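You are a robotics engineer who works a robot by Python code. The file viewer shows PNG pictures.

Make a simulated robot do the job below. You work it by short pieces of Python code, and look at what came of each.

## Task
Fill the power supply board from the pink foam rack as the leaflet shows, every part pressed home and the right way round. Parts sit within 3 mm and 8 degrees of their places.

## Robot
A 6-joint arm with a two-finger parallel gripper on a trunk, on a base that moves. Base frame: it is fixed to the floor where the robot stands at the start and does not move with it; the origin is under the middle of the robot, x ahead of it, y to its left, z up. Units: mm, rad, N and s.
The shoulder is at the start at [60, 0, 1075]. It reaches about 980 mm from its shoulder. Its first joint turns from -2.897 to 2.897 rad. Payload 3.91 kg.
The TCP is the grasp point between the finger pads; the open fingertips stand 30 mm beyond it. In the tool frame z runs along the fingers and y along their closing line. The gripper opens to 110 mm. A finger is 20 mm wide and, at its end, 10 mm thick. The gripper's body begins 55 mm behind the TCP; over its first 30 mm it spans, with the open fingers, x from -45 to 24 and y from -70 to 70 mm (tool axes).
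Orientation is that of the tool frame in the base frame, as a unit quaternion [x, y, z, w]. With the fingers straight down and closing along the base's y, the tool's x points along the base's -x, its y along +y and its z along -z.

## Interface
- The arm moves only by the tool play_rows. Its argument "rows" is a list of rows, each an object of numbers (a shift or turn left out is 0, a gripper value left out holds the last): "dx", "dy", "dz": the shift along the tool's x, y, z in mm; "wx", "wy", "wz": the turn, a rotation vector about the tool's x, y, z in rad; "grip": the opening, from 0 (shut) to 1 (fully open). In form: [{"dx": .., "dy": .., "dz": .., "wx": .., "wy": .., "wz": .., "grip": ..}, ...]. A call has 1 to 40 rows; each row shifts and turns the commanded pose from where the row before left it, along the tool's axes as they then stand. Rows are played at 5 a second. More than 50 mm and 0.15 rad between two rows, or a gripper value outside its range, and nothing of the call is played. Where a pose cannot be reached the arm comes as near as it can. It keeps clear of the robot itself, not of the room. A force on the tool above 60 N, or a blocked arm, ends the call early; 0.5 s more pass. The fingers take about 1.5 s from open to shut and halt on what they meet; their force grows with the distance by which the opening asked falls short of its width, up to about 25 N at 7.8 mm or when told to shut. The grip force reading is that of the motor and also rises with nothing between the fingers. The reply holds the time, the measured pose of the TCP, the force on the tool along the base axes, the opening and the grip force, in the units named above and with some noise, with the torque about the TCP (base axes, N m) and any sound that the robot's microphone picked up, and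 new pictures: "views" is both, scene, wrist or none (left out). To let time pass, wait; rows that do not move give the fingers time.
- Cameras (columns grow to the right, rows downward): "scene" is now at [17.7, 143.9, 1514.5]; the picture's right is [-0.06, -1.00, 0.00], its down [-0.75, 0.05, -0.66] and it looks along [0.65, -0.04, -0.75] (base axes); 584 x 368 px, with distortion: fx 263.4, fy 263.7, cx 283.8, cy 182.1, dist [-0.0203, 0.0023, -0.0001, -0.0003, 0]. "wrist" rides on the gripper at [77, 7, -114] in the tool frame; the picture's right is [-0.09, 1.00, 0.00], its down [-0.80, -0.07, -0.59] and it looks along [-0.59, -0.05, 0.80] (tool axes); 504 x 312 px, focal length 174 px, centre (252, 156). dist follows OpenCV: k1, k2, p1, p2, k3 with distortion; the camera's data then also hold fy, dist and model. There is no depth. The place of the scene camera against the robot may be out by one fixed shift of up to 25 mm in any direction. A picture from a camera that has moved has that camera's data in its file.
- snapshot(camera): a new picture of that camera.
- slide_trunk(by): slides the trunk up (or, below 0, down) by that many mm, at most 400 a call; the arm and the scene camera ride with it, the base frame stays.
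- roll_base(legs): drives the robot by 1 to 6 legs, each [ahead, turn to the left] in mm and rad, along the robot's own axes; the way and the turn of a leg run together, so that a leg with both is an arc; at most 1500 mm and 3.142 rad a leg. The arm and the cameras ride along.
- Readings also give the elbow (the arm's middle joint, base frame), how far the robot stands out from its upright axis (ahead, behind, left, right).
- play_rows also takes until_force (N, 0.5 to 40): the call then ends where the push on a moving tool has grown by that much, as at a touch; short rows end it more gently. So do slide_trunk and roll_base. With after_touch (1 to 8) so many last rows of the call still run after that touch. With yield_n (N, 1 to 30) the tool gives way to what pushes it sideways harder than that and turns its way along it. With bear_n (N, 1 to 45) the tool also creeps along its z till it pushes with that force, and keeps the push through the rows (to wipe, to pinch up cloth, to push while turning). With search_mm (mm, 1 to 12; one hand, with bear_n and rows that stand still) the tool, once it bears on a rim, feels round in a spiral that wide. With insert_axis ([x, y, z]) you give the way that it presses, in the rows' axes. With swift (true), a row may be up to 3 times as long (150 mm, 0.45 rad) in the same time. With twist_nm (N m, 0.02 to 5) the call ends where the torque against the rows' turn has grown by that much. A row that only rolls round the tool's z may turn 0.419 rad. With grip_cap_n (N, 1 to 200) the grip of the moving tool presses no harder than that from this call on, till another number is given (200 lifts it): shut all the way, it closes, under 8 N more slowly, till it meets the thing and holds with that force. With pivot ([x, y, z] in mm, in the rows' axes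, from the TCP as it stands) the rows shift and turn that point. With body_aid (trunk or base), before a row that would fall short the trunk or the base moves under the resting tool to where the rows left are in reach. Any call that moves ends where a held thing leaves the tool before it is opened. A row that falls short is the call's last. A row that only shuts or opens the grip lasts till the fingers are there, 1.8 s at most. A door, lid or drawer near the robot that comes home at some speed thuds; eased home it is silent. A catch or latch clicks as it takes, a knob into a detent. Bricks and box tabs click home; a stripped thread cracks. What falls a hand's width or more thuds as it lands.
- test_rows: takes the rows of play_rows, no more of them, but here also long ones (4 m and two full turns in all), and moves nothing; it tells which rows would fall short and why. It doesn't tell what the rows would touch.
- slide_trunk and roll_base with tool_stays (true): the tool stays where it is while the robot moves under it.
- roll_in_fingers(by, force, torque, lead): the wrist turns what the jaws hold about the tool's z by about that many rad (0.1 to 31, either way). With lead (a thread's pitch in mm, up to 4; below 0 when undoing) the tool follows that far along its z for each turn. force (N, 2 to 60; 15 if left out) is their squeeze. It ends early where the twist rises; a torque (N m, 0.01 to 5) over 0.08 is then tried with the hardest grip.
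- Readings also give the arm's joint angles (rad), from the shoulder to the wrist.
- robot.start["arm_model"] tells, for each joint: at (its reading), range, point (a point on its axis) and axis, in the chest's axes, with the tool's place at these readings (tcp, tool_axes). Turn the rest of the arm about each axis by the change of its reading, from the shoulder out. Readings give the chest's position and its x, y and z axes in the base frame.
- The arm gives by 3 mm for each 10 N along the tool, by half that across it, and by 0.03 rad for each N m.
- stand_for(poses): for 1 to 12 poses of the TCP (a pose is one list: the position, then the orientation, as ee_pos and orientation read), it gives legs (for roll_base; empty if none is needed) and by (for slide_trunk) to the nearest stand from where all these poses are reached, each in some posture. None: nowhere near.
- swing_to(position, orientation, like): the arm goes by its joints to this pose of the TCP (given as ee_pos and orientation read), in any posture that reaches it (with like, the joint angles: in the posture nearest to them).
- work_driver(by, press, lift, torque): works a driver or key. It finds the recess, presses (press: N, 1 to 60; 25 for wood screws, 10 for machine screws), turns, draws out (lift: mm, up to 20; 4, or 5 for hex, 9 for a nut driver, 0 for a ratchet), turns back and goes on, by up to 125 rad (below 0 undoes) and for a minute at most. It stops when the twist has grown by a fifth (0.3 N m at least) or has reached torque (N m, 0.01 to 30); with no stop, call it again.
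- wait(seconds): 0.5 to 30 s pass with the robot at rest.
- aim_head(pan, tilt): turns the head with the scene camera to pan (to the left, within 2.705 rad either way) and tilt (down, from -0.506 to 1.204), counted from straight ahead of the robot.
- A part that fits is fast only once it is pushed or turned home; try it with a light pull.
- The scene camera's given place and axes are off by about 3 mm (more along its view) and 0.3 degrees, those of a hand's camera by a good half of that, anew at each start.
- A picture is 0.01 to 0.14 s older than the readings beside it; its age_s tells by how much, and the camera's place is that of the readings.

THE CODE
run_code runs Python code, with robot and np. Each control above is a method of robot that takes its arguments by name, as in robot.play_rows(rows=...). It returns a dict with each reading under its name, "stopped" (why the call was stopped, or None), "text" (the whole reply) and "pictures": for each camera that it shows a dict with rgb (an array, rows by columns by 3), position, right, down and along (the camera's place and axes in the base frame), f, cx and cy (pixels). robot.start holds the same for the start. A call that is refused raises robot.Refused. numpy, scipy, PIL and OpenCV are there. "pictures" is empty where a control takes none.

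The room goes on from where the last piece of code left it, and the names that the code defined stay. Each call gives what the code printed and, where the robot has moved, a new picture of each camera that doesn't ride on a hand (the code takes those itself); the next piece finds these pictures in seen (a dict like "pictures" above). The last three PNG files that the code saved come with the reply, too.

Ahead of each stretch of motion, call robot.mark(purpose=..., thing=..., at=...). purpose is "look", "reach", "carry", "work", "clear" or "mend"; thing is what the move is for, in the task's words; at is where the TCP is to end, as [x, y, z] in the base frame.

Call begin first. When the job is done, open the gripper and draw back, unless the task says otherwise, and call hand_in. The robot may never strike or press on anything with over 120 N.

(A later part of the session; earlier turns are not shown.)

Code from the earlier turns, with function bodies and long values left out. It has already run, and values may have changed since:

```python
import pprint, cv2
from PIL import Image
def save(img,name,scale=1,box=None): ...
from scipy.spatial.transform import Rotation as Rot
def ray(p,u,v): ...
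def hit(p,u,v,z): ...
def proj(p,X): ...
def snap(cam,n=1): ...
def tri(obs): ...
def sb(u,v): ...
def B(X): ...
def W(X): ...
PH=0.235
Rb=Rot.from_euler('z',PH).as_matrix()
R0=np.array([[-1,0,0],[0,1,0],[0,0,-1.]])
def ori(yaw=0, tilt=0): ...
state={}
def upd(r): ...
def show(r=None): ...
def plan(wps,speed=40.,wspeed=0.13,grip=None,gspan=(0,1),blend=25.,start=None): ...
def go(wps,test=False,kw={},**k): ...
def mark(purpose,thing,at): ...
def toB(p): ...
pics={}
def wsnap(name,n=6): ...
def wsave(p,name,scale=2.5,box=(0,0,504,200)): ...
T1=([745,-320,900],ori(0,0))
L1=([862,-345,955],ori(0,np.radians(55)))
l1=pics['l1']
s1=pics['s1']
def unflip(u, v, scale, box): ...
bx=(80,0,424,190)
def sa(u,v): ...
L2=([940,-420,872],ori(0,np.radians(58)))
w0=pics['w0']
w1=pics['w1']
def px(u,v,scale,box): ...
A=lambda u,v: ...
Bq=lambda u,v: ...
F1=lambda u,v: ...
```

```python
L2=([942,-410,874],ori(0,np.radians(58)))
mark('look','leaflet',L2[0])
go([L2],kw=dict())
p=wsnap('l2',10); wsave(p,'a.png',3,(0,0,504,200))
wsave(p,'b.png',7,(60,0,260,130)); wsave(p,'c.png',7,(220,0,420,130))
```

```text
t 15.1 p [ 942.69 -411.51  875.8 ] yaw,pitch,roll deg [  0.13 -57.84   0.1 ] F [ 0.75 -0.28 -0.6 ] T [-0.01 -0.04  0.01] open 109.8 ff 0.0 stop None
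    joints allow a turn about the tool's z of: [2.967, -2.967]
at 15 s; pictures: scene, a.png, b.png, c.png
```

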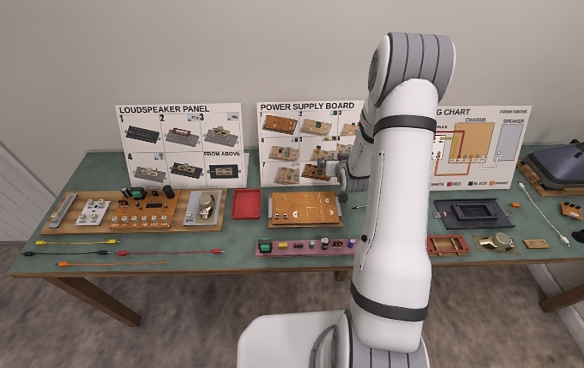

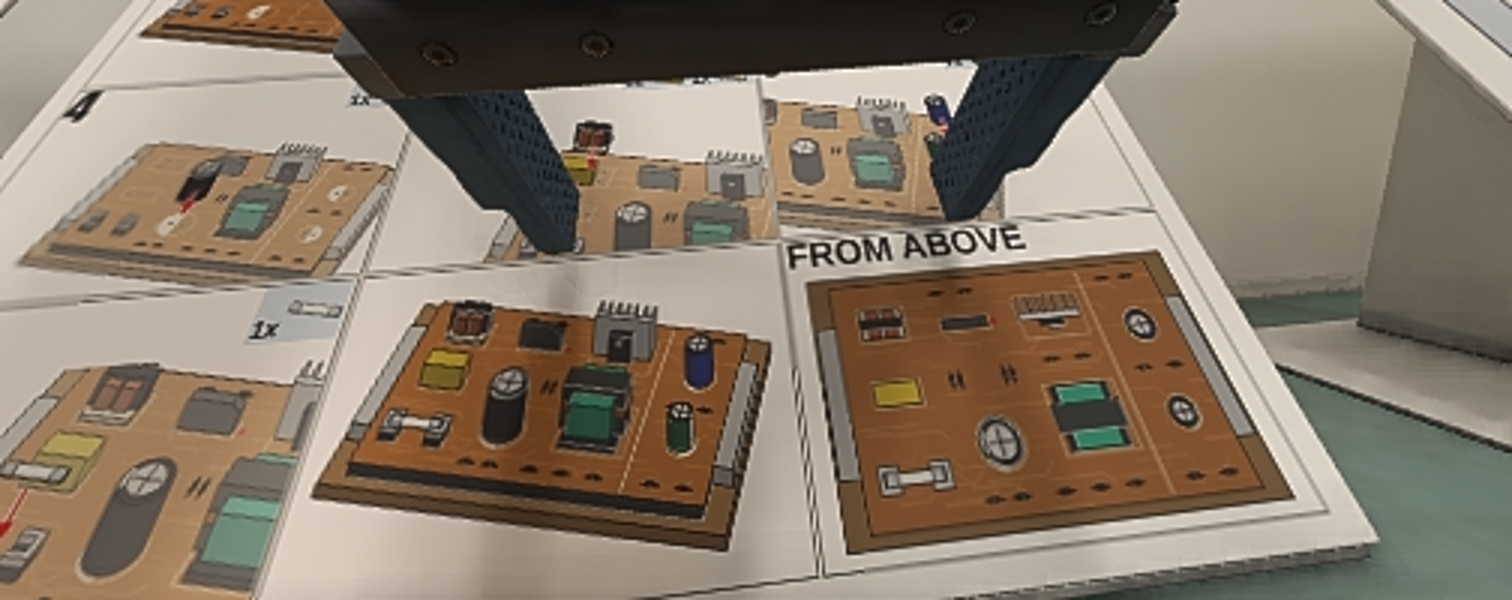

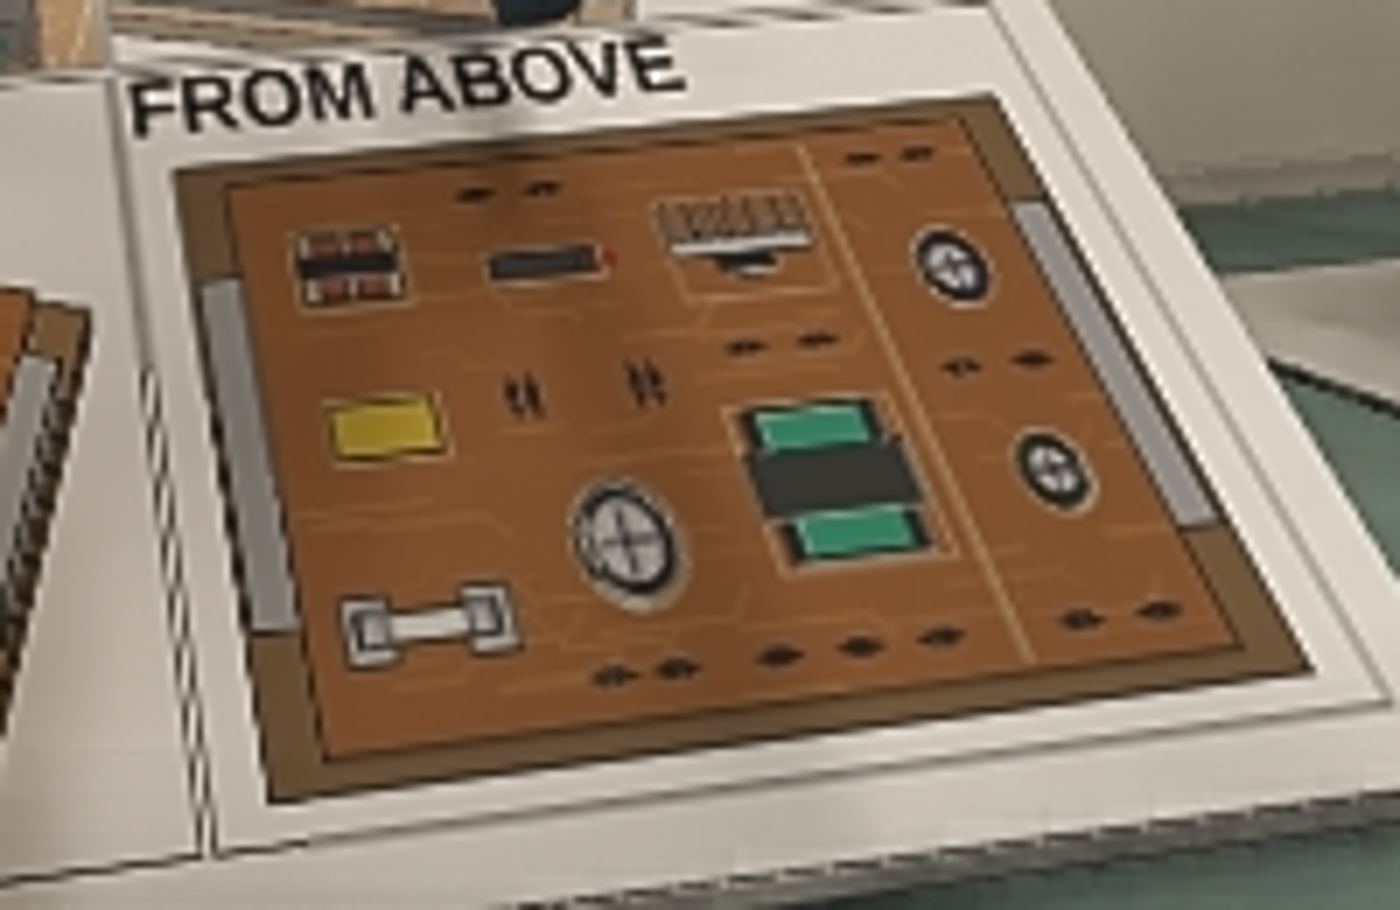

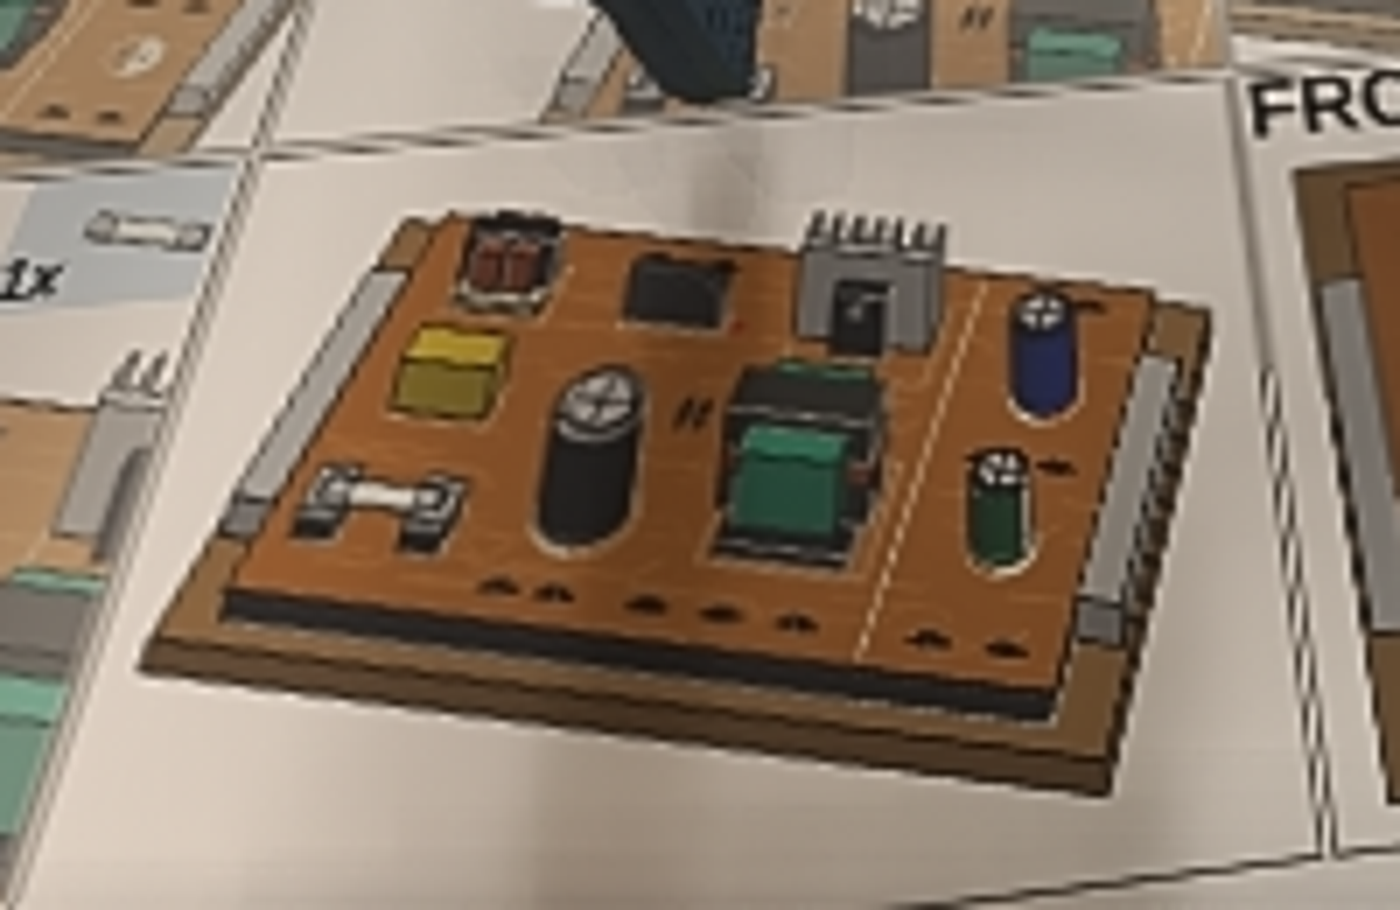

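```python
V=([864,-288,876],ori(0,0))
mark('reach','transformer',V[0])
go([V])
p=wsnap('w2',10); wsave(p,'a.png',6,(130,0,380,150))
```

```text
t 17.6 p [ 865.44 -285.36  871.4 ] yaw,pitch,roll deg [-0.02 -0.31 -0.27] F [ 0.17 -0.14  0.3 ] T [-0.   -0.02 -0.02] open 109.8 ff 0.1 stop None
    joints allow a turn about the tool's z of: [2.793, -3.142]
at 18 s; pictures: scene, a.png
```

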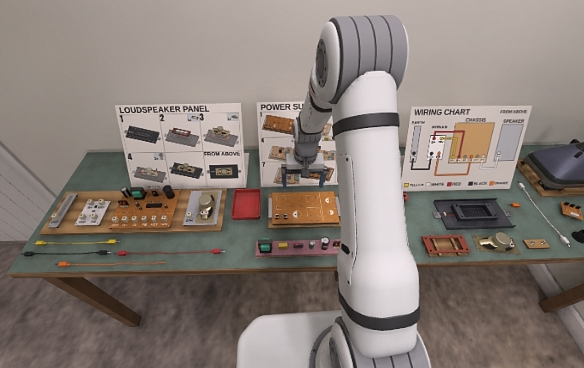

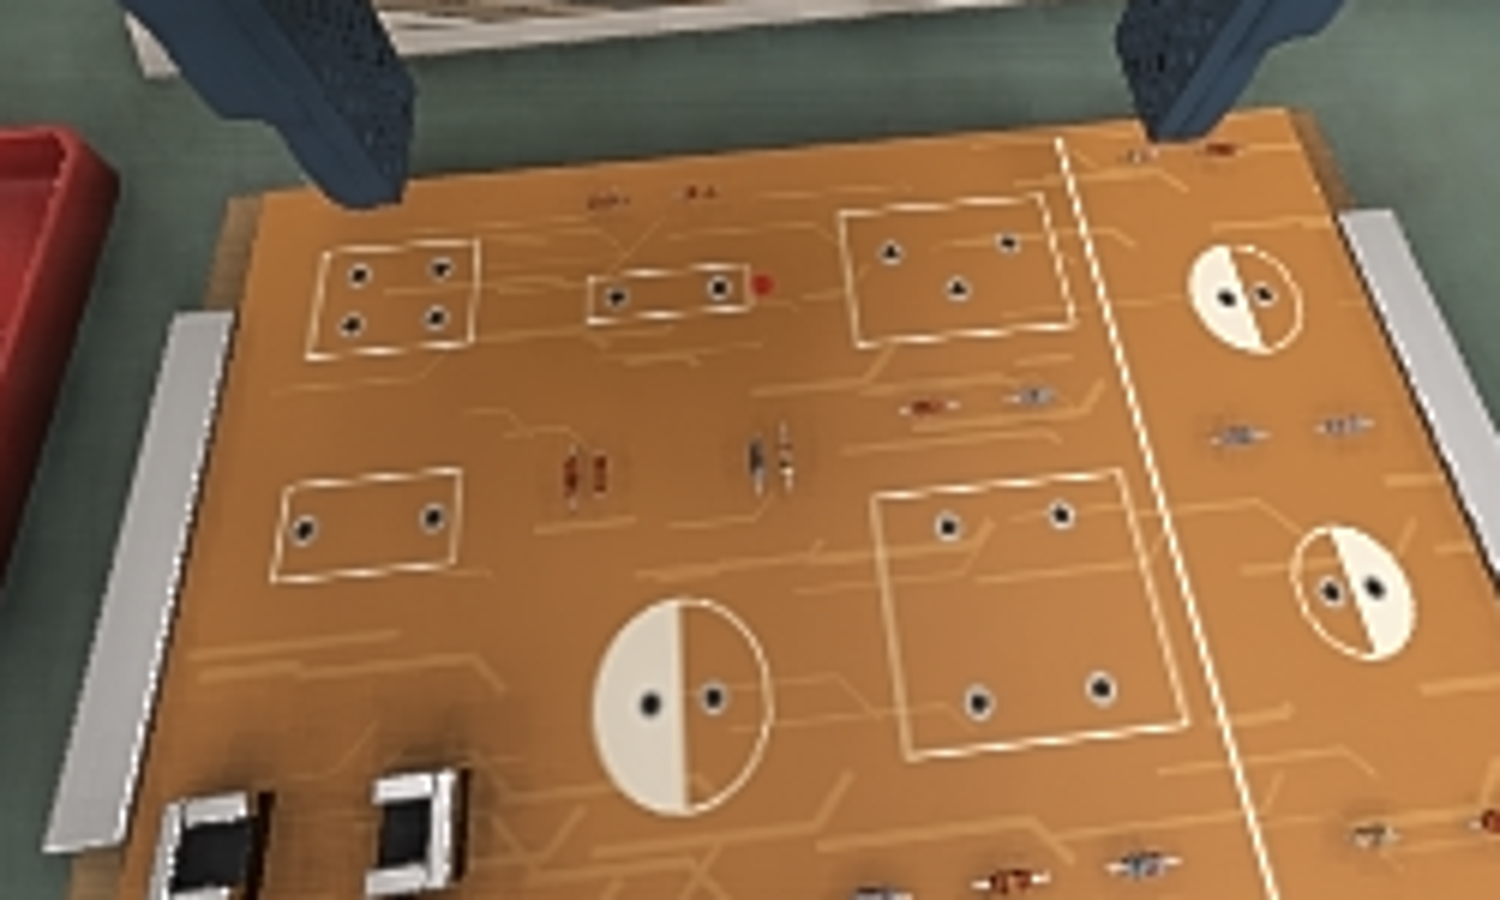

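```python
def camR(p): 
    M=np.stack([p['right'],p['down'],p['along']],1); U,_,Vt=np.linalg.svd(M); return U@Vt
for k in ('w0','w1','l1','l2','w2'):
    p=pics[k]; print(k,p['tR'].T@(p['position']-p['tp']), np.degrees(Rot.from_matrix(p['tR'].T@camR(p)).as_rotvec()))
for i in range(5):
    q=robot.snapshot(camera='wrist'); print(B(q['pictures']['wrist']['position']),q['pictures']['wrist']['along']*1000,q['taken'])
print(q['text'])
def blob(p,u,v,r=2.2):
    g=p['rgb'].astype(float)[...,0]
    for it in range(5):
        U,Vv=np.meshgrid(np.arange(int(round(u))-4,int(round(u))+5),np.arange(int(round(v))-4,int(round(v))+5))
        ok=(U>=0)&(Vv>=0)&(U<g.shape[1])&(Vv<g.shape[0])
        G=g[np.clip(Vv,0,g.shape[0]-1),np.clip(U,0,g.shape[1]-1)]
        m=(np.hypot(U-u,Vv-v)<=r)&ok
        th=np.percentile(G[(np.hypot(U-u,Vv-v)<=r+1)&ok],55)
        wgt=np.clip(th-G,0,None)*m
        u,v=(wgt*U).sum()/wgt.sum(),(wgt*Vv).sum()/wgt.sum()
    return u,v
w2=pics['w2']
H2={'ch1':(359,274),'ch2':(441,268),'ch3':(351,324),'ch4':(435,317),'re1':(616,296),'re2':(719,287),'hs1':(890,252),'hs2':(1008,242),'hs3':(957,288),'bl1':(1227,298),'bl2':(1264,294),'ye1':(304,529),'ye2':(433,517),'tr1':(948,526),'tr2':(1060,515),'tr3':(978,703),'tr4':(1101,688),'bc1':(650,704),'bc2':(713,697),'gr1':(1331,592),'gr2':(1374,587)}
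obs={}
for k,uv in H2.items():
    u,v=blob(w2,*unflip(*uv,6,(130,0,380,150))); obs[k]={'w2':(u,v)}
    X=hit(w2,u,v,782.5)
    u1,v1=proj(w1,X)[0]; u2,v2=blob(w1,u1,v1,2.0)
    if k[:2] not in('ch','ye'): obs[k]['w1']=(u2,v2)
    print(k,X,np.array([u2-u1,v2-v1]),tri([(w2,u,v),(w1,u2,v2)])[0])
```

```text
w0 [  77.39    7.1  -113.9 ] [-27.63 -30.09  91.62]
w1 [  78.41    8.09 -115.9 ] [-27.63 -30.13  91.45]
l1 [  76.72    5.44 -114.1 ] [-27.46 -30.03  91.48]
l2 [  77.88    8.45 -114.43] [-27.58 -30.31  91.41]
w2 [  77.02    4.96 -114.55] [-27.66 -30.01  91.63]
[ 787.8  -279.82  985.5 ] [ 592.    85.2 -801.4] 
[ 787.8  -279.82  985.5 ] [ 592.    85.2 -801.4] 
[ 787.8  -279.82  985.5 ] [ 592.    85.2 -801.4] 
[ 787.8  -279.82  985.5 ] [ 592.    85.2 -801.4] 
[ 787.8  -279.82  985.5 ] [ 592.    85.2 -801.4] 
taken
ch1 [ 868.49 -206.97  782.5 ] [0.13 0.8 ] [ 866.97 -208.29  786.32]
ch2 [ 868.39 -222.85  782.5 ] [0.37 0.17] [ 867.94 -222.87  783.55]
ch3 [ 858.76 -206.92  782.5 ] [ 1.01 -3.37] [ 864.12 -200.31  766.87]
ch4 [ 858.68 -222.94  782.5 ] [0.39 0.15] [ 858.32 -222.91  783.39]
re1 [ 859.65 -257.57  782.5 ] [0.26 0.18] [ 859.23 -257.53  783.56]
re2 [ 859.67 -277.7   782.5 ] [0.33 0.13] [ 859.25 -277.51  783.5 ]
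hs1 [ 863.71 -312.32  782.5 ] [0.07 0.16] [ 863.44 -312.22  783.24]
hs2 [ 863.76 -336.23  782.5 ] [-0.14  0.18] [ 863.7  -336.31  782.89]
hs3 [ 855.27 -324.24  782.5 ] [-0.02  0.01] [ 855.28 -324.26  782.51]
bl1 [ 848.8  -376.19  782.5 ] [-0.12  0.11] [ 848.82 -376.27  782.62]
bl2 [ 848.93 -383.75  782.5 ] [0.33 0.21] [ 848.5  -382.98  783.79]
ye1 [ 823.94 -203.83  782.5 ] [1.77 1.42] [ 822.71 -204.8   788.47]
ye2 [ 823.91 -225.74  782.5 ] [ 2.03 -0.46] [ 823.7  -224.13  782.13]
tr1 [ 814.47 -314.33  782.5 ] [-0.08  0.18] [ 814.45 -314.37  782.95]
tr2 [ 814.59 -334.18  782.5 ] [ 0.02 -0.08] [ 814.61 -334.21  782.28]
tr3 [ 789.59 -314.37  782.5 ] [-0.07  0.11] [ 789.61 -314.41  782.71]
tr4 [ 789.77 -334.17  782.5 ] [-0.06 -0.19] [ 789.77 -334.3   781.91]
bc1 [ 794.13 -262.59  782.5 ] [0.24 0.07] [ 794.08 -262.48  782.89]
bc2 [ 794.05 -272.54  782.5 ] [0.27 0.27] [ 793.98 -272.45  783.54]
gr1 [ 799.27 -376.15  782.5 ] [-0.88  0.28] [ 799.52 -377.06  782.07]
gr2 [ 799.17 -383.61  782.5 ] [-0.14  0.13] [ 799.21 -383.68  782.67]
at 18 s; pictures: none, as the robot has not moved
```

```python
MT=np.array([77.3,7.05,-114.0]); MR=Rot.from_rotvec(np.radians([-27.6,-30.1,91.55])).as_matrix()
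def tool_of(p):
    R=camR(p)@MR.T; return p['position']-R@MT,R
def sync(p=None):
    p=p or toB(snap('wrist',1))
    state['p'],state['R']=tool_of(p); return p
def ang(R): return np.degrees(Rot.from_matrix(R@R0.T).as_euler('ZYX'))
def wsnap(name,n=8):
    robot.snapshot(camera='wrist')
    p=toB(snap('wrist',n)); sync(p); p['tp']=state['p'].copy(); p['tR']=state['R'].copy(); p['open']=state['r']['opening']; pics[name]=p
    print(name,'settled',state['p'],ang(state['R'])); return p
for k in ('w0','w1','l1','l2','w2'):
    pics[k]['tp'],pics[k]['tR']=tool_of(pics[k]); print(k,pics[k]['tp'],ang(pics[k]['tR']))
sync()
P=([680,-162,862],ori(0,0))
mark('reach','transformer',P[0])
go([P],grip=0.56)
p=wsnap('t1'); wsave(p,'a.png',7,(150,30,350,160))
```

```text
w0 [ 596.23 -644.51 1050.82] [ 2.22 -0.23 -0.1 ]
w1 [ 745.47 -319.01  899.36] [ 0.06 -0.02 -0.25]
l1 [ 860.37 -347.    958.32] [ -0.39 -54.84   0.35]
l2 [ 941.99 -410.37  875.85] [  0.25 -57.96  -0.17]
w2 [ 865.66 -287.28  871.91] [-0.07 -0.29 -0.15]
t 19.5 p [ 678.41 -161.19  863.9 ] yaw,pitch,roll deg [-0.14 -0.13  0.1 ] F [-0.5  -0.81  0.5 ] T [ 0.   -0.04  0.01] open 61.5 ff 0.0 stop None
    joints allow a turn about the tool's z of: [2.443, -3.491]
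t1 settled [ 679.76 -161.72  863.29] [ 0.01 -0.07  0.06]
at 19 s; pictures: scene, a.png
```

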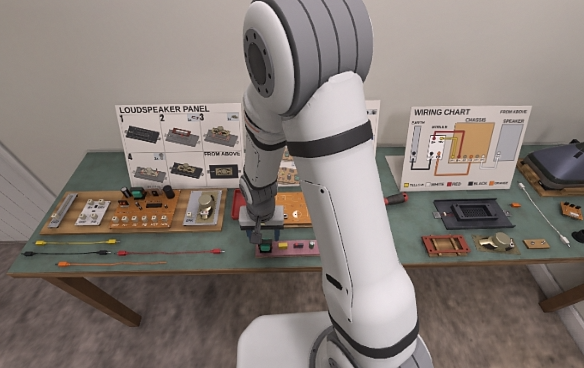

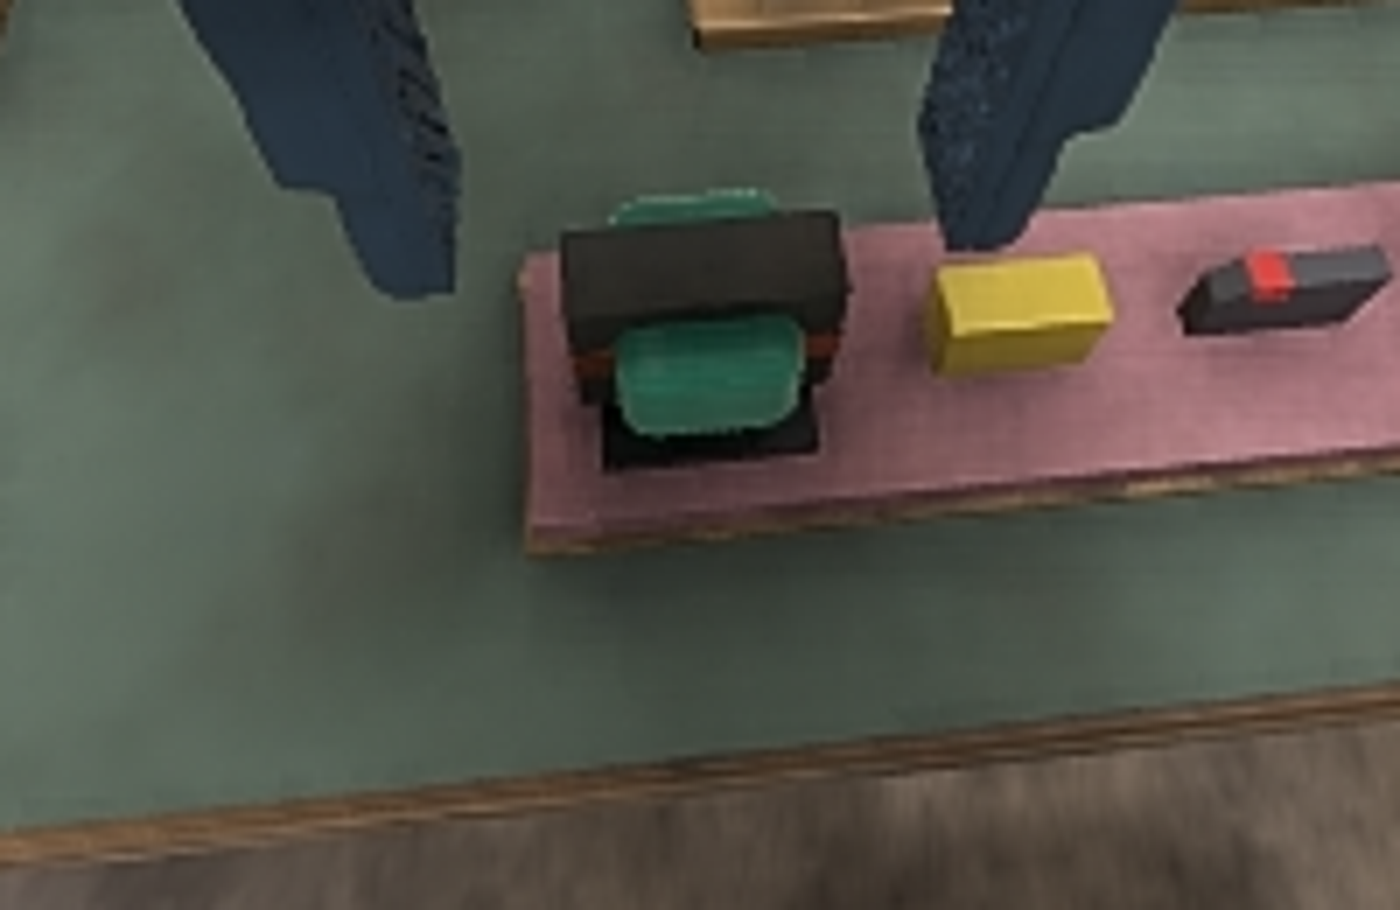

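```python
from PIL import ImageDraw
def ortho(p,c,z,half=(25,30),k=10,gain=1.0,gamma=1.0,grid=5,marks=()):
    # top view: up=+n, left=+t
    n=c[0]+half[0]-(np.arange(int(2*half[0]*k))+.5)/k; t=c[1]+half[1]-(np.arange(int(2*half[1]*k))+.5)/k
    N,T=np.meshgrid(n,t,indexing='ij')
    uv=proj(p,np.stack([N.ravel(),T.ravel(),np.full(N.size,z)],1)).reshape(*N.shape,2).astype(np.float32)
    im=cv2.remap(p['rgb'],uv[...,0],uv[...,1],cv2.INTER_CUBIC)
    im=(np.clip((im/255.)**gamma*gain,0,1)*255).astype(np.uint8)
    I=Image.fromarray(im);d=ImageDraw.Draw(I)
    X=lambda t_:(c[1]+half[1]-t_)*k-.5; Y=lambda n_:(c[0]+half[0]-n_)*k-.5
    if grid:
        for a in np.arange(np.ceil((c[0]-half[0])/grid)*grid,c[0]+half[0],grid):
            d.text((1,Y(a)-5),'%d'%a,fill=(255,255,0))
            for b in np.arange(np.ceil((c[1]-half[1])/grid)*grid,c[1]+half[1],grid):
                d.rectangle([X(b)-1,Y(a)-1,X(b)+1,Y(a)+1],fill=(0,255,255))
        for b in np.arange(np.ceil((c[1]-half[1])/grid)*grid,c[1]+half[1],grid): d.text((X(b)-10,1),'%d'%b,fill=(255,255,0))
    for m in marks:
        d.line([(X(q[1]),Y(q[0])) for q in m],fill=(255,0,255))
    return np.array(I)
t1=pics['t1']
T=lambda u,v:unflip(u,v,7,(150,30,350,160))
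print(tri([(t1,*T(565,322)),(w1,*F1(180,559)),(w0,*A(1365,212))]))
print(tri([(t1,*T(561,232)),(w1,*F1(203,505))]))
print(tri([(t1,*T(838,211)),(w1,*F1(345,492))]))
print(tri([(t1,*T(850,296)),(w1,*F1(328,547))]))
print(tri([(t1,*T(953,333)),(w1,*F1(432,531))]))
print(tri([(t1,*T(1113,319)),(w1,*F1(515,524))]))
print(tri([(t1,*T(1256,294)),(w1,*F1(585,505))]))
print(tri([(t1,*T(820,449)),(w1,*F1(383,577))]))
save(np.hstack([ortho(p,(680,-162),813,gamma=.6) for p in (t1,w1)]),'a.png')
for y in (-1,1):
    print(proj(t1,[t1['tp']+t1['tR']@np.array([x,y*30.75,30]) for x in (10,5,0,-10)]))
print(T(455,292),T(946,249))
```

```text
(array([ 672.7 , -143.94,  814.08]), [array([0.2, 0.6]), array([-0.6, -0.2]), array([ 0.2, -0.2])])
(array([ 685.72, -144.03,  815.02]), [array([0. , 0.1]), array([-0. , -0.1])])
(array([ 685.65, -185.37,  814.13]), [array([-0.1, -0.2]), array([0.1, 0.2])])
(array([ 672.24, -184.99,  813.59]), [array([-0.2, -0.3]), array([0.1, 0.4])])
(array([ 673.96, -204.24,  791.76]), [array([-0.2, -0.2]), array([0.1, 0.3])])
(array([ 673.94, -230.93,  790.59]), [array([-0.5, -0.6]), array([0.3, 0.9])])
(array([ 676.45, -254.67,  791.54]), [array([-0., -0.]), array([0., 0.])])
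(array([ 662.86, -182.66,  774.84]), [array([-0.1, -0.2]), array([0.1, 0.3])])
[[216.83 124.04]
 [217.96 128.98]
 [219.05 133.74]
 [221.11 142.77]]
[[285.28 118.4 ]
 [285.15 123.55]
 [285.02 128.5 ]
 [284.77 137.89]]
(284.42857142857144, 117.71428571428572) (214.28571428571428, 123.85714285714286)
at 19 s; pictures: a.png
```

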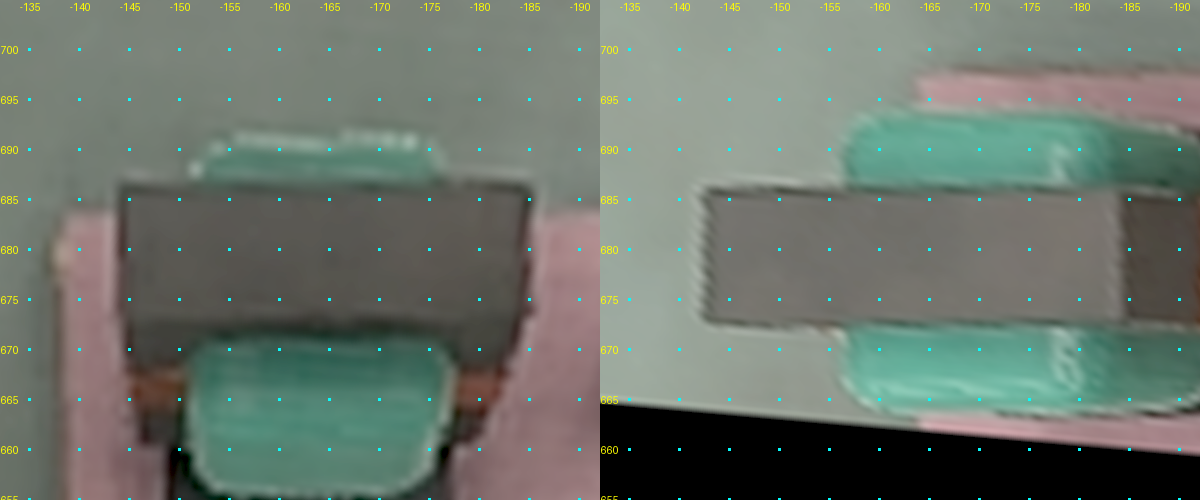

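```python
P=([679.2,-163.4,822],ori(0,0))
mark('reach','transformer',P[0])
go([P],grip=0.475,speed=18)
p=wsnap('t2'); wsave(p,'a.png',7,(150,60,350,190))
```

```text
t 20.7 p [ 678.34 -161.49  821.6 ] yaw,pitch,roll deg [-0.14 -0.01  0.11] F [-0.19 -0.37  0.1 ] T [ 0.    0.01 -0.01] open 52.5 ff 0.0 stop None
    joints allow a turn about the tool's z of: [2.443, -3.491]
t2 settled [ 678.88 -161.94  822.4 ] [-0.07 -0.09  0.15]
at 21 s; pictures: scene, a.png
```

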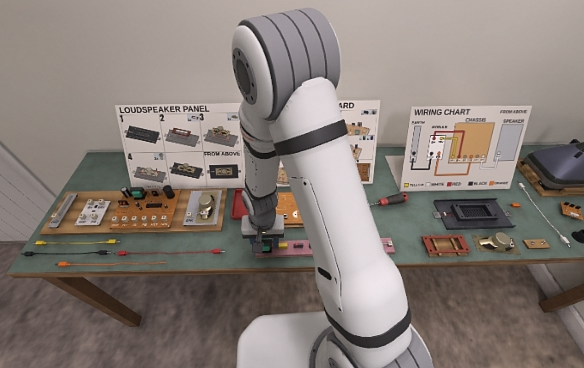

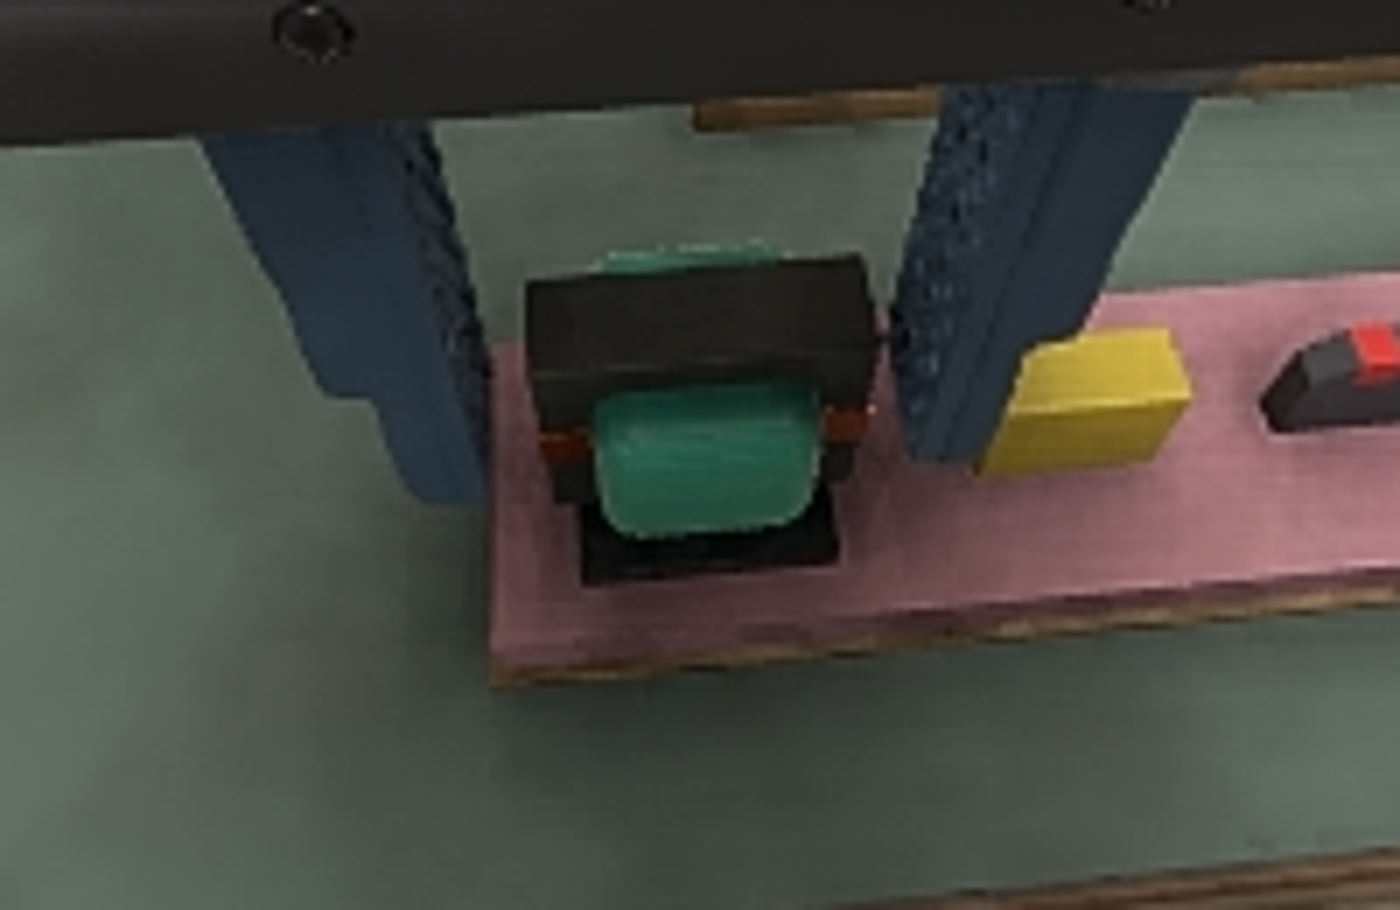

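```python
def rows(rs,**kw):
    r=upd(robot.play_rows(rows=rs,**kw))
    for q in rs:
        if 'grip' in q: state['g']=q['grip']
    show();return r
def brow(d,**k):
    e=state['R'].T@np.array(d,float); return dict(dx=float(e[0]),dy=float(e[1]),dz=float(e[2]),**k)
rows([brow([0,-0.8,0]),dict(grip=0.0)])
p=wsnap('t3'); wsave(p,'a.png',7,(150,60,350,190))
```

```text
t 22.0 p [ 678.66 -161.46  821.6 ] yaw,pitch,roll deg [-0.14 -0.14  0.21] F [-0.03  0.32  1.2 ] T [ 0.02 -0.04  0.  ] open 41.5 ff 24.7 stop None
    joints allow a turn about the tool's z of: [2.443, -3.491]
t3 settled [ 679.09 -161.95  822.41] [-0.08 -0.1   0.18]
at 22 s; pictures: scene, a.png
```

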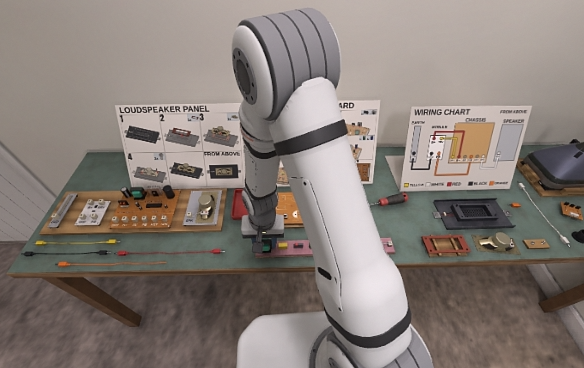

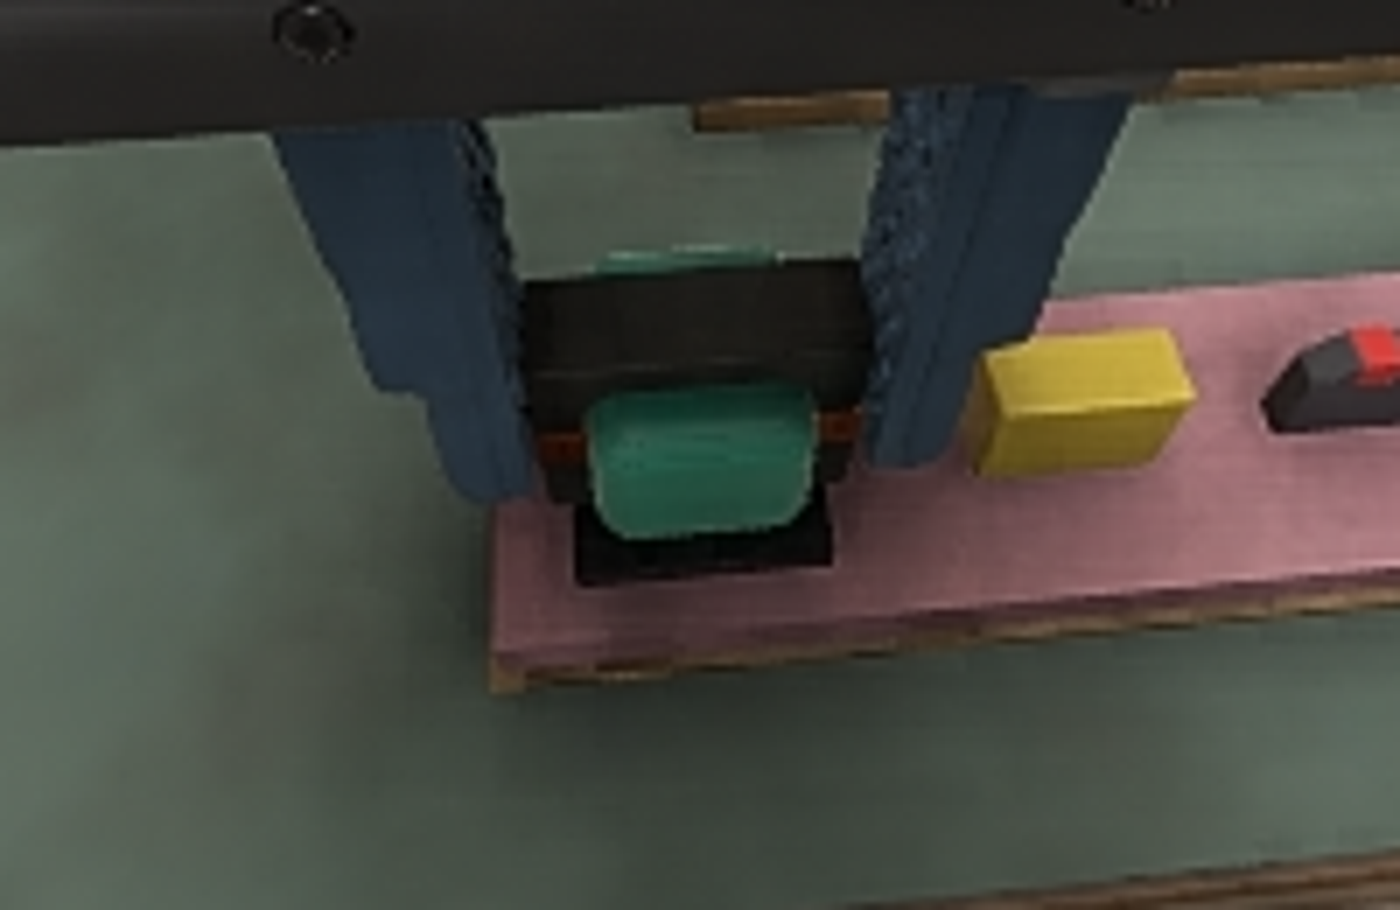

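```python
def carry(target,R,lift=22,top=None,test=False,via=(),**k):
    p,Rr=state['p'],state['R']
    top=top or p[2]+45
    tg=np.array(target,float)
    w=[(p+[0,0,lift],Rr),([p[0],p[1],top],Rr)]+list(via)+[([tg[0],tg[1],top],R),(tg,R)]
    first=plan([w[0]],speed=9)[:-1]
    # pose reached by the first rows
    q,Q=p.copy(),Rr.copy()
    for r_ in first:
        q=q+Q@np.array([r_['dx'],r_['dy'],r_['dz']]); Q=Q@Rot.from_rotvec([r_['wx'],r_['wy'],r_['wz']]).as_matrix()
    rs=first+plan(w[1:],start=(q,Q),**k)
    if test: print(len(rs),robot.test_rows(rows=rs)['text']);return
    return rows(rs)
save(np.hstack([ortho(pics[k],(680,-162),814.2,gamma=.5) for k in ('t2','t3')]),'b.png')
tg=[802.0,-322.4,850]
mark('carry','transformer',[802.0,-322.4,833.4])
carry(tg,ori(0),top=868,speed=32,blend=18)
p=wsnap('t4'); wsave(p,'a.png',7,(150,60,350,190))
```

```text
t 25.2 p [ 799.92 -325.81  851.2 ] yaw,pitch,roll deg [-0.14  0.15 -0.33] F [-0.58  0.14 -1.1 ] T [0.   0.02 0.01] open 41.5 ff 24.7 stop None
    joints allow a turn about the tool's z of: [2.967, -2.967]
t4 settled [ 799.6  -325.93  851.08] [-0.1   0.2  -0.36]
at 25 s; pictures: scene, b.png, a.png
```

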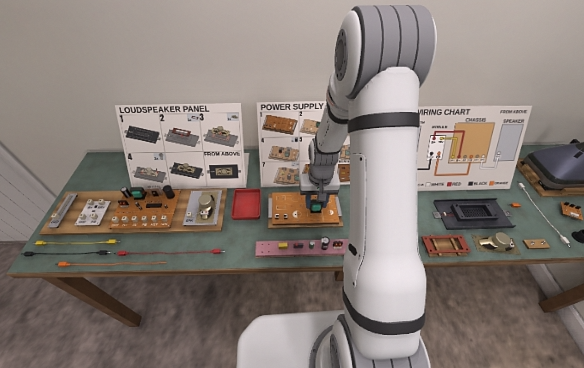

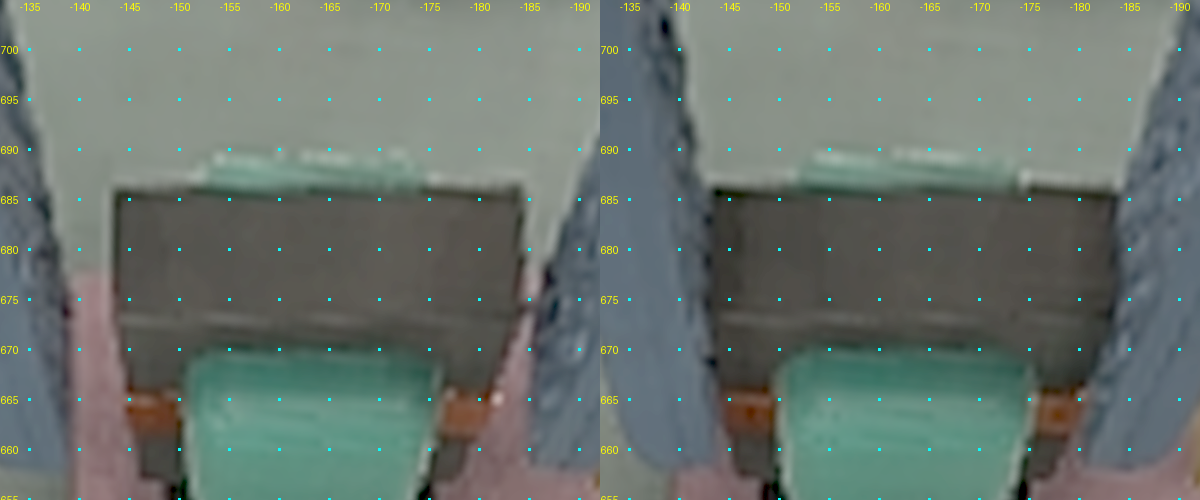

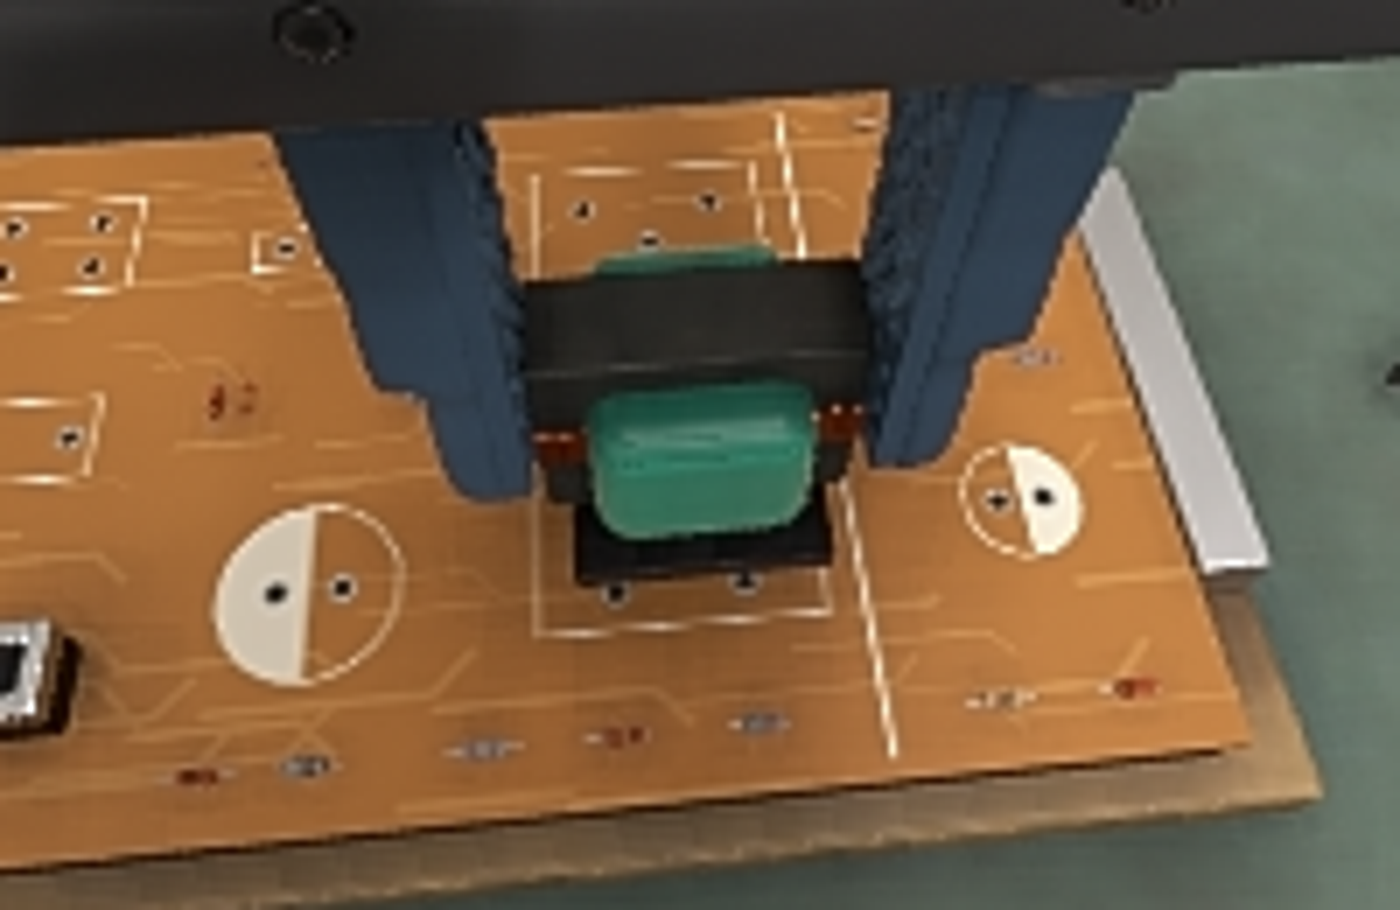

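```python
def H(p,R): M=np.eye(4);M[:3,:3]=R;M[:3,3]=p;return M
def E(a): return Rot.from_euler('ZYX',np.radians(a)).as_matrix()@R0
st0=H(B([730,-488,1050.9]),Rb.T@Rot.from_quat([-0.137,0.991,-0.001,0.002]).as_matrix())
PT=lambda k:H(pics[k]['tp'],pics[k]['tR'])
chain=[(st0,H(*T1),'w1'),(H([746.48,-320.11,897.4],E([-.02,.03,-.23])),H(*L1),'l1'),(H([860.12,-345.37,958.1],E([-.53,-54.97,.52])),H(*L2),'l2'),(H([942.69,-411.51,875.8],E([.13,-57.84,.1])),H(*V),'w2'),(PT('w2'),H([680,-162,862],R0),'t1'),(PT('t1'),H([679.2,-163.4,822],R0),'t2'),(PT('t2'),H(pics['t2']['tp']+[0,-.8,0],pics['t2']['tR']),'t3'),(PT('t3'),H([802,-322.4,850],R0),'t4')]
C=H(st0[:3,3]-[0,0,.5],E([np.degrees(0.273-PH),0,0]))
for a,b,k in chain:
    C=C@np.linalg.inv(a)@b
    print(k,'cmd',C[:3,3],ang(C[:3,:3]),'meas-cmd',pics[k]['tp']-C[:3,3],np.degrees(Rot.from_matrix(pics[k]['tR']@C[:3,:3].T).as_rotvec()))
print(state['r']['text'])
t4=pics['t4']
HO={k:hit(w2,*obs[k]['w2'],783) for k in obs}
for k in ('ch2','ch4','re1','hs1','hs2','ye2','bc1','bc2','gr1','gr2','tr3'):
    u,v=proj(t4,HO[k])[0];u2,v2=blob(t4,u,v);obs[k]['t4']=(u2,v2)
    print(k,hit(t4,u2,v2,783)-HO[k],tri([(pics[j],*obs[k][j]) for j in obs[k]]))
```

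```text
w1 cmd [ 745.   -319.9   899.71] [-0.1   0.22  0.14] meas-cmd [ 0.47  0.89 -0.35] [-0.39 -0.23  0.16]
l1 cmd [ 860.67 -345.32  956.77] [ -0.6  -54.81   0.64] meas-cmd [-0.3  -1.68  1.55] [-0.17 -0.03 -0.03]
l2 cmd [ 942.34 -409.82  872.37] [ -0.08 -57.84   0.13] meas-cmd [-0.35 -0.56  3.48] [-0.16 -0.11  0.08]
w2 cmd [ 864.06 -286.04  872.6 ] [-0.19 -0.    0.01] meas-cmd [ 1.6  -1.23 -0.69] [-0.17 -0.29  0.12]
t1 cmd [ 678.62 -160.35  863.99] [-0.12  0.29  0.17] meas-cmd [ 1.14 -1.37 -0.7 ] [-0.11 -0.36  0.13]
t2 cmd [ 677.8  -161.95  822.7 ] [-0.13  0.36  0.11] meas-cmd [ 1.08  0.01 -0.3 ] [ 0.04 -0.45  0.07]
t3 cmd [ 677.8  -162.75  822.7 ] [-0.13  0.36  0.11] meas-cmd [ 1.29  0.8  -0.29] [ 0.06 -0.46  0.06]
t4 cmd [ 800.77 -323.29  849.49] [-0.06  0.46 -0.06] meas-cmd [-1.17 -2.64  1.58] [-0.3  -0.25 -0.04]
time: 25.2
ee_pos: [853.8, -130.6, 851.2]
orientation: [-0.116, 0.993, -0.003, -0.001]
contact_force: [-0.6, 0.0, -1.1]
ft_torque: [0.0, 0.02, 0.01]
opening: 41.5
finger_force: 24.7
joint angles: [0.003, 0.62, 0.0, 2.103, -0.009, 0.421, 0.042]
elbow: [677.5, -178.0, 1378.4]
joints allow a turn about the tool's z of: [2.967, -2.967]
trunk travel left (down, up): [-500.0, 110.0]
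robot x, y, heading: [360.2, -264.5, 0.273]
stands out: [554.0, 260.0, 263.0, 263.0]
chest position: [364.3, -264.8, 1074.9]
chest axes: [[0.9633, 0.2686, -0.0003], [-0.2686, 0.9633, 0.0], [0.0003, 0.0001, 1.0]]
head pan, tilt: [-0.065, 0.855]
ch2 [-0.57 -1.13  0.  ] (array([ 869.26, -222.65,  780.75]), [array([-0.3,  0.1]), array([ 0.3, -0.1])])
ch4 [-0.84 -0.97  0.  ] (array([ 859.52, -222.52,  780.36]), [array([-0.2,  0.1]), array([ 0.1, -0.1])])
re1 [-0.74 -1.07  0.  ] (array([ 859.98, -257.6 ,  781.9 ]), [array([-0.1,  0.1]), array([-0.4, -0.2]), array([0.5, 0.2])])
hs1 [-0.66 -0.83  0.  ] (array([ 863.91, -312.55,  782.13]), [array([-0.2,  0. ]), array([-0.2, -0.2]), array([0.4, 0.2])])
hs2 [-0.71 -0.71  0.  ] (array([ 864.  , -336.61,  782.05]), [array([-0.2,  0.1]), array([-0.1, -0.2]), array([0.2, 0.2])])
ye2 [-0.8  -1.07  0.  ] (array([ 824.44, -225.35,  780.24]), [array([-0.2,  0.1]), array([ 0.2, -0.1])])
bc1 [-0.46 -0.86  0.  ] (array([ 794.22, -262.64,  782.05]), [array([-0.1,  0.1]), array([-0.3, -0.2]), array([0.5, 0.1])])
bc2 [-0.36 -0.97  0.  ] (array([ 794.13, -272.69,  782.52]), [array([-0.2,  0.1]), array([-0.4, -0.2]), array([0.7, 0.2])])
gr1 [-0.5  -0.73  0.  ] (array([ 799.45, -377.09,  781.88]), [array([-0.6,  0.2]), array([ 0.4, -0.3]), array([-0. ,  0.2])])
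gr2 [-0.3  -0.74  0.  ] (array([ 799.2 , -383.95,  782.46]), [array([-0.3,  0. ]), array([-0.1, -0.1]), array([0.3, 0.1])])
tr3 [ 1.82 -0.7   0.  ] (array([ 790.02, -314.57,  783.49]), [array([-0.3,  0.6]), array([-0. ,  0.5]), array([ 0.3, -1.2])])
at 25 s; pictures: none, as the robot has not moved
```

```python
cmd={'p':C[:3,3]+[0.45,-0.7,0.5],'R':Rot.from_rotvec(np.radians([-.16,-.27,.07])).as_matrix()@C[:3,:3]}
log=[]
def rows(rs,**kw):
    r=upd(robot.play_rows(rows=rs,**kw))
    for q in rs:
        if 'grip' in q: state['g']=q['grip']
        cmd['p']=cmd['p']+cmd['R']@np.array([q.get('dx',0),q.get('dy',0),q.get('dz',0)],float)
        cmd['R']=cmd['R']@Rot.from_rotvec([q.get('wx',0),q.get('wy',0),q.get('wz',0)]).as_matrix()
    log.append((rs,kw,r['text']))
    show();print('   cmd',cmd['p'],ang(cmd['R']));return r
def go(wps,test=False,kw={},**k):
    rs=plan(wps,start=(cmd['p'],cmd['R']),**k)
    if test:
        print(len(rs),robot.test_rows(rows=rs)['text']);return
    return rows(rs,**kw)
def holes_off(p,keys=None,z=783):
    out=[]
    for k in keys or HO:
        u,v=proj(p,HO[k])[0]
        if not(5<u<498 and 5<v<200): continue
        u2,v2=blob(p,u,v); d=hit(p,u2,v2,z)-HO[k]; out.append(d); print('  ',k,d[:2])
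    m=np.median(out,0); print('holes offset',m[:2]); return m
def totool(p,X): return p['tR'].T@(np.array(X)-p['tp'])
def fromtool(p,x): return p['tp']+p['tR']@np.array(x)
go([(cmd['p']+[1.6,2.6,-7.5],ori(0))],speed=5)
p=wsnap('t5'); 
off=holes_off(p,['ch2','ch4','re1','hs1','hs2','ye2','bc1','bc2','gr2'])
part=totool(pics['t3'],[679.5,-163.4,772])
print('part base',fromtool(p,part),'site',np.mean([HO['tr%d'%i] for i in (1,2,3,4)],0)+off)
wsave(p,'a.png',7,(150,60,350,190))
```

```text
t 26.5 p [ 802.83 -320.96  841.2 ] yaw,pitch,roll deg [-0.03  0.15 -0.33] F [-0.44  0.72 -1.3 ] T [ 0.    0.   -0.02] open 41.5 ff 24.9 stop None
    joints allow a turn about the tool's z of: [2.967, -2.967]
   cmd [ 802.82 -321.39  842.49] [-0.  0.  0.]
t5 settled [ 803.11 -322.08  842.19] [-0.08  0.1  -0.21]
   ch2 [ 0.81 -0.55]
   ch4 [ 0.47 -0.39]
   re1 [ 0.55 -0.9 ]
   hs1 [ 0.25 -0.67]
   hs2 [ 0.27 -0.34]
   ye2 [ 0.4  -0.58]
   bc1 [ 0.51 -0.59]
   bc2 [ 0.66 -0.64]
   gr2 [ 0.52 -0.54]
holes offset [ 0.51 -0.58]
part base [ 803.34 -323.87  791.79] site [ 802.57 -324.74  783.  ]
at 26 s; pictures: scene, a.png
```

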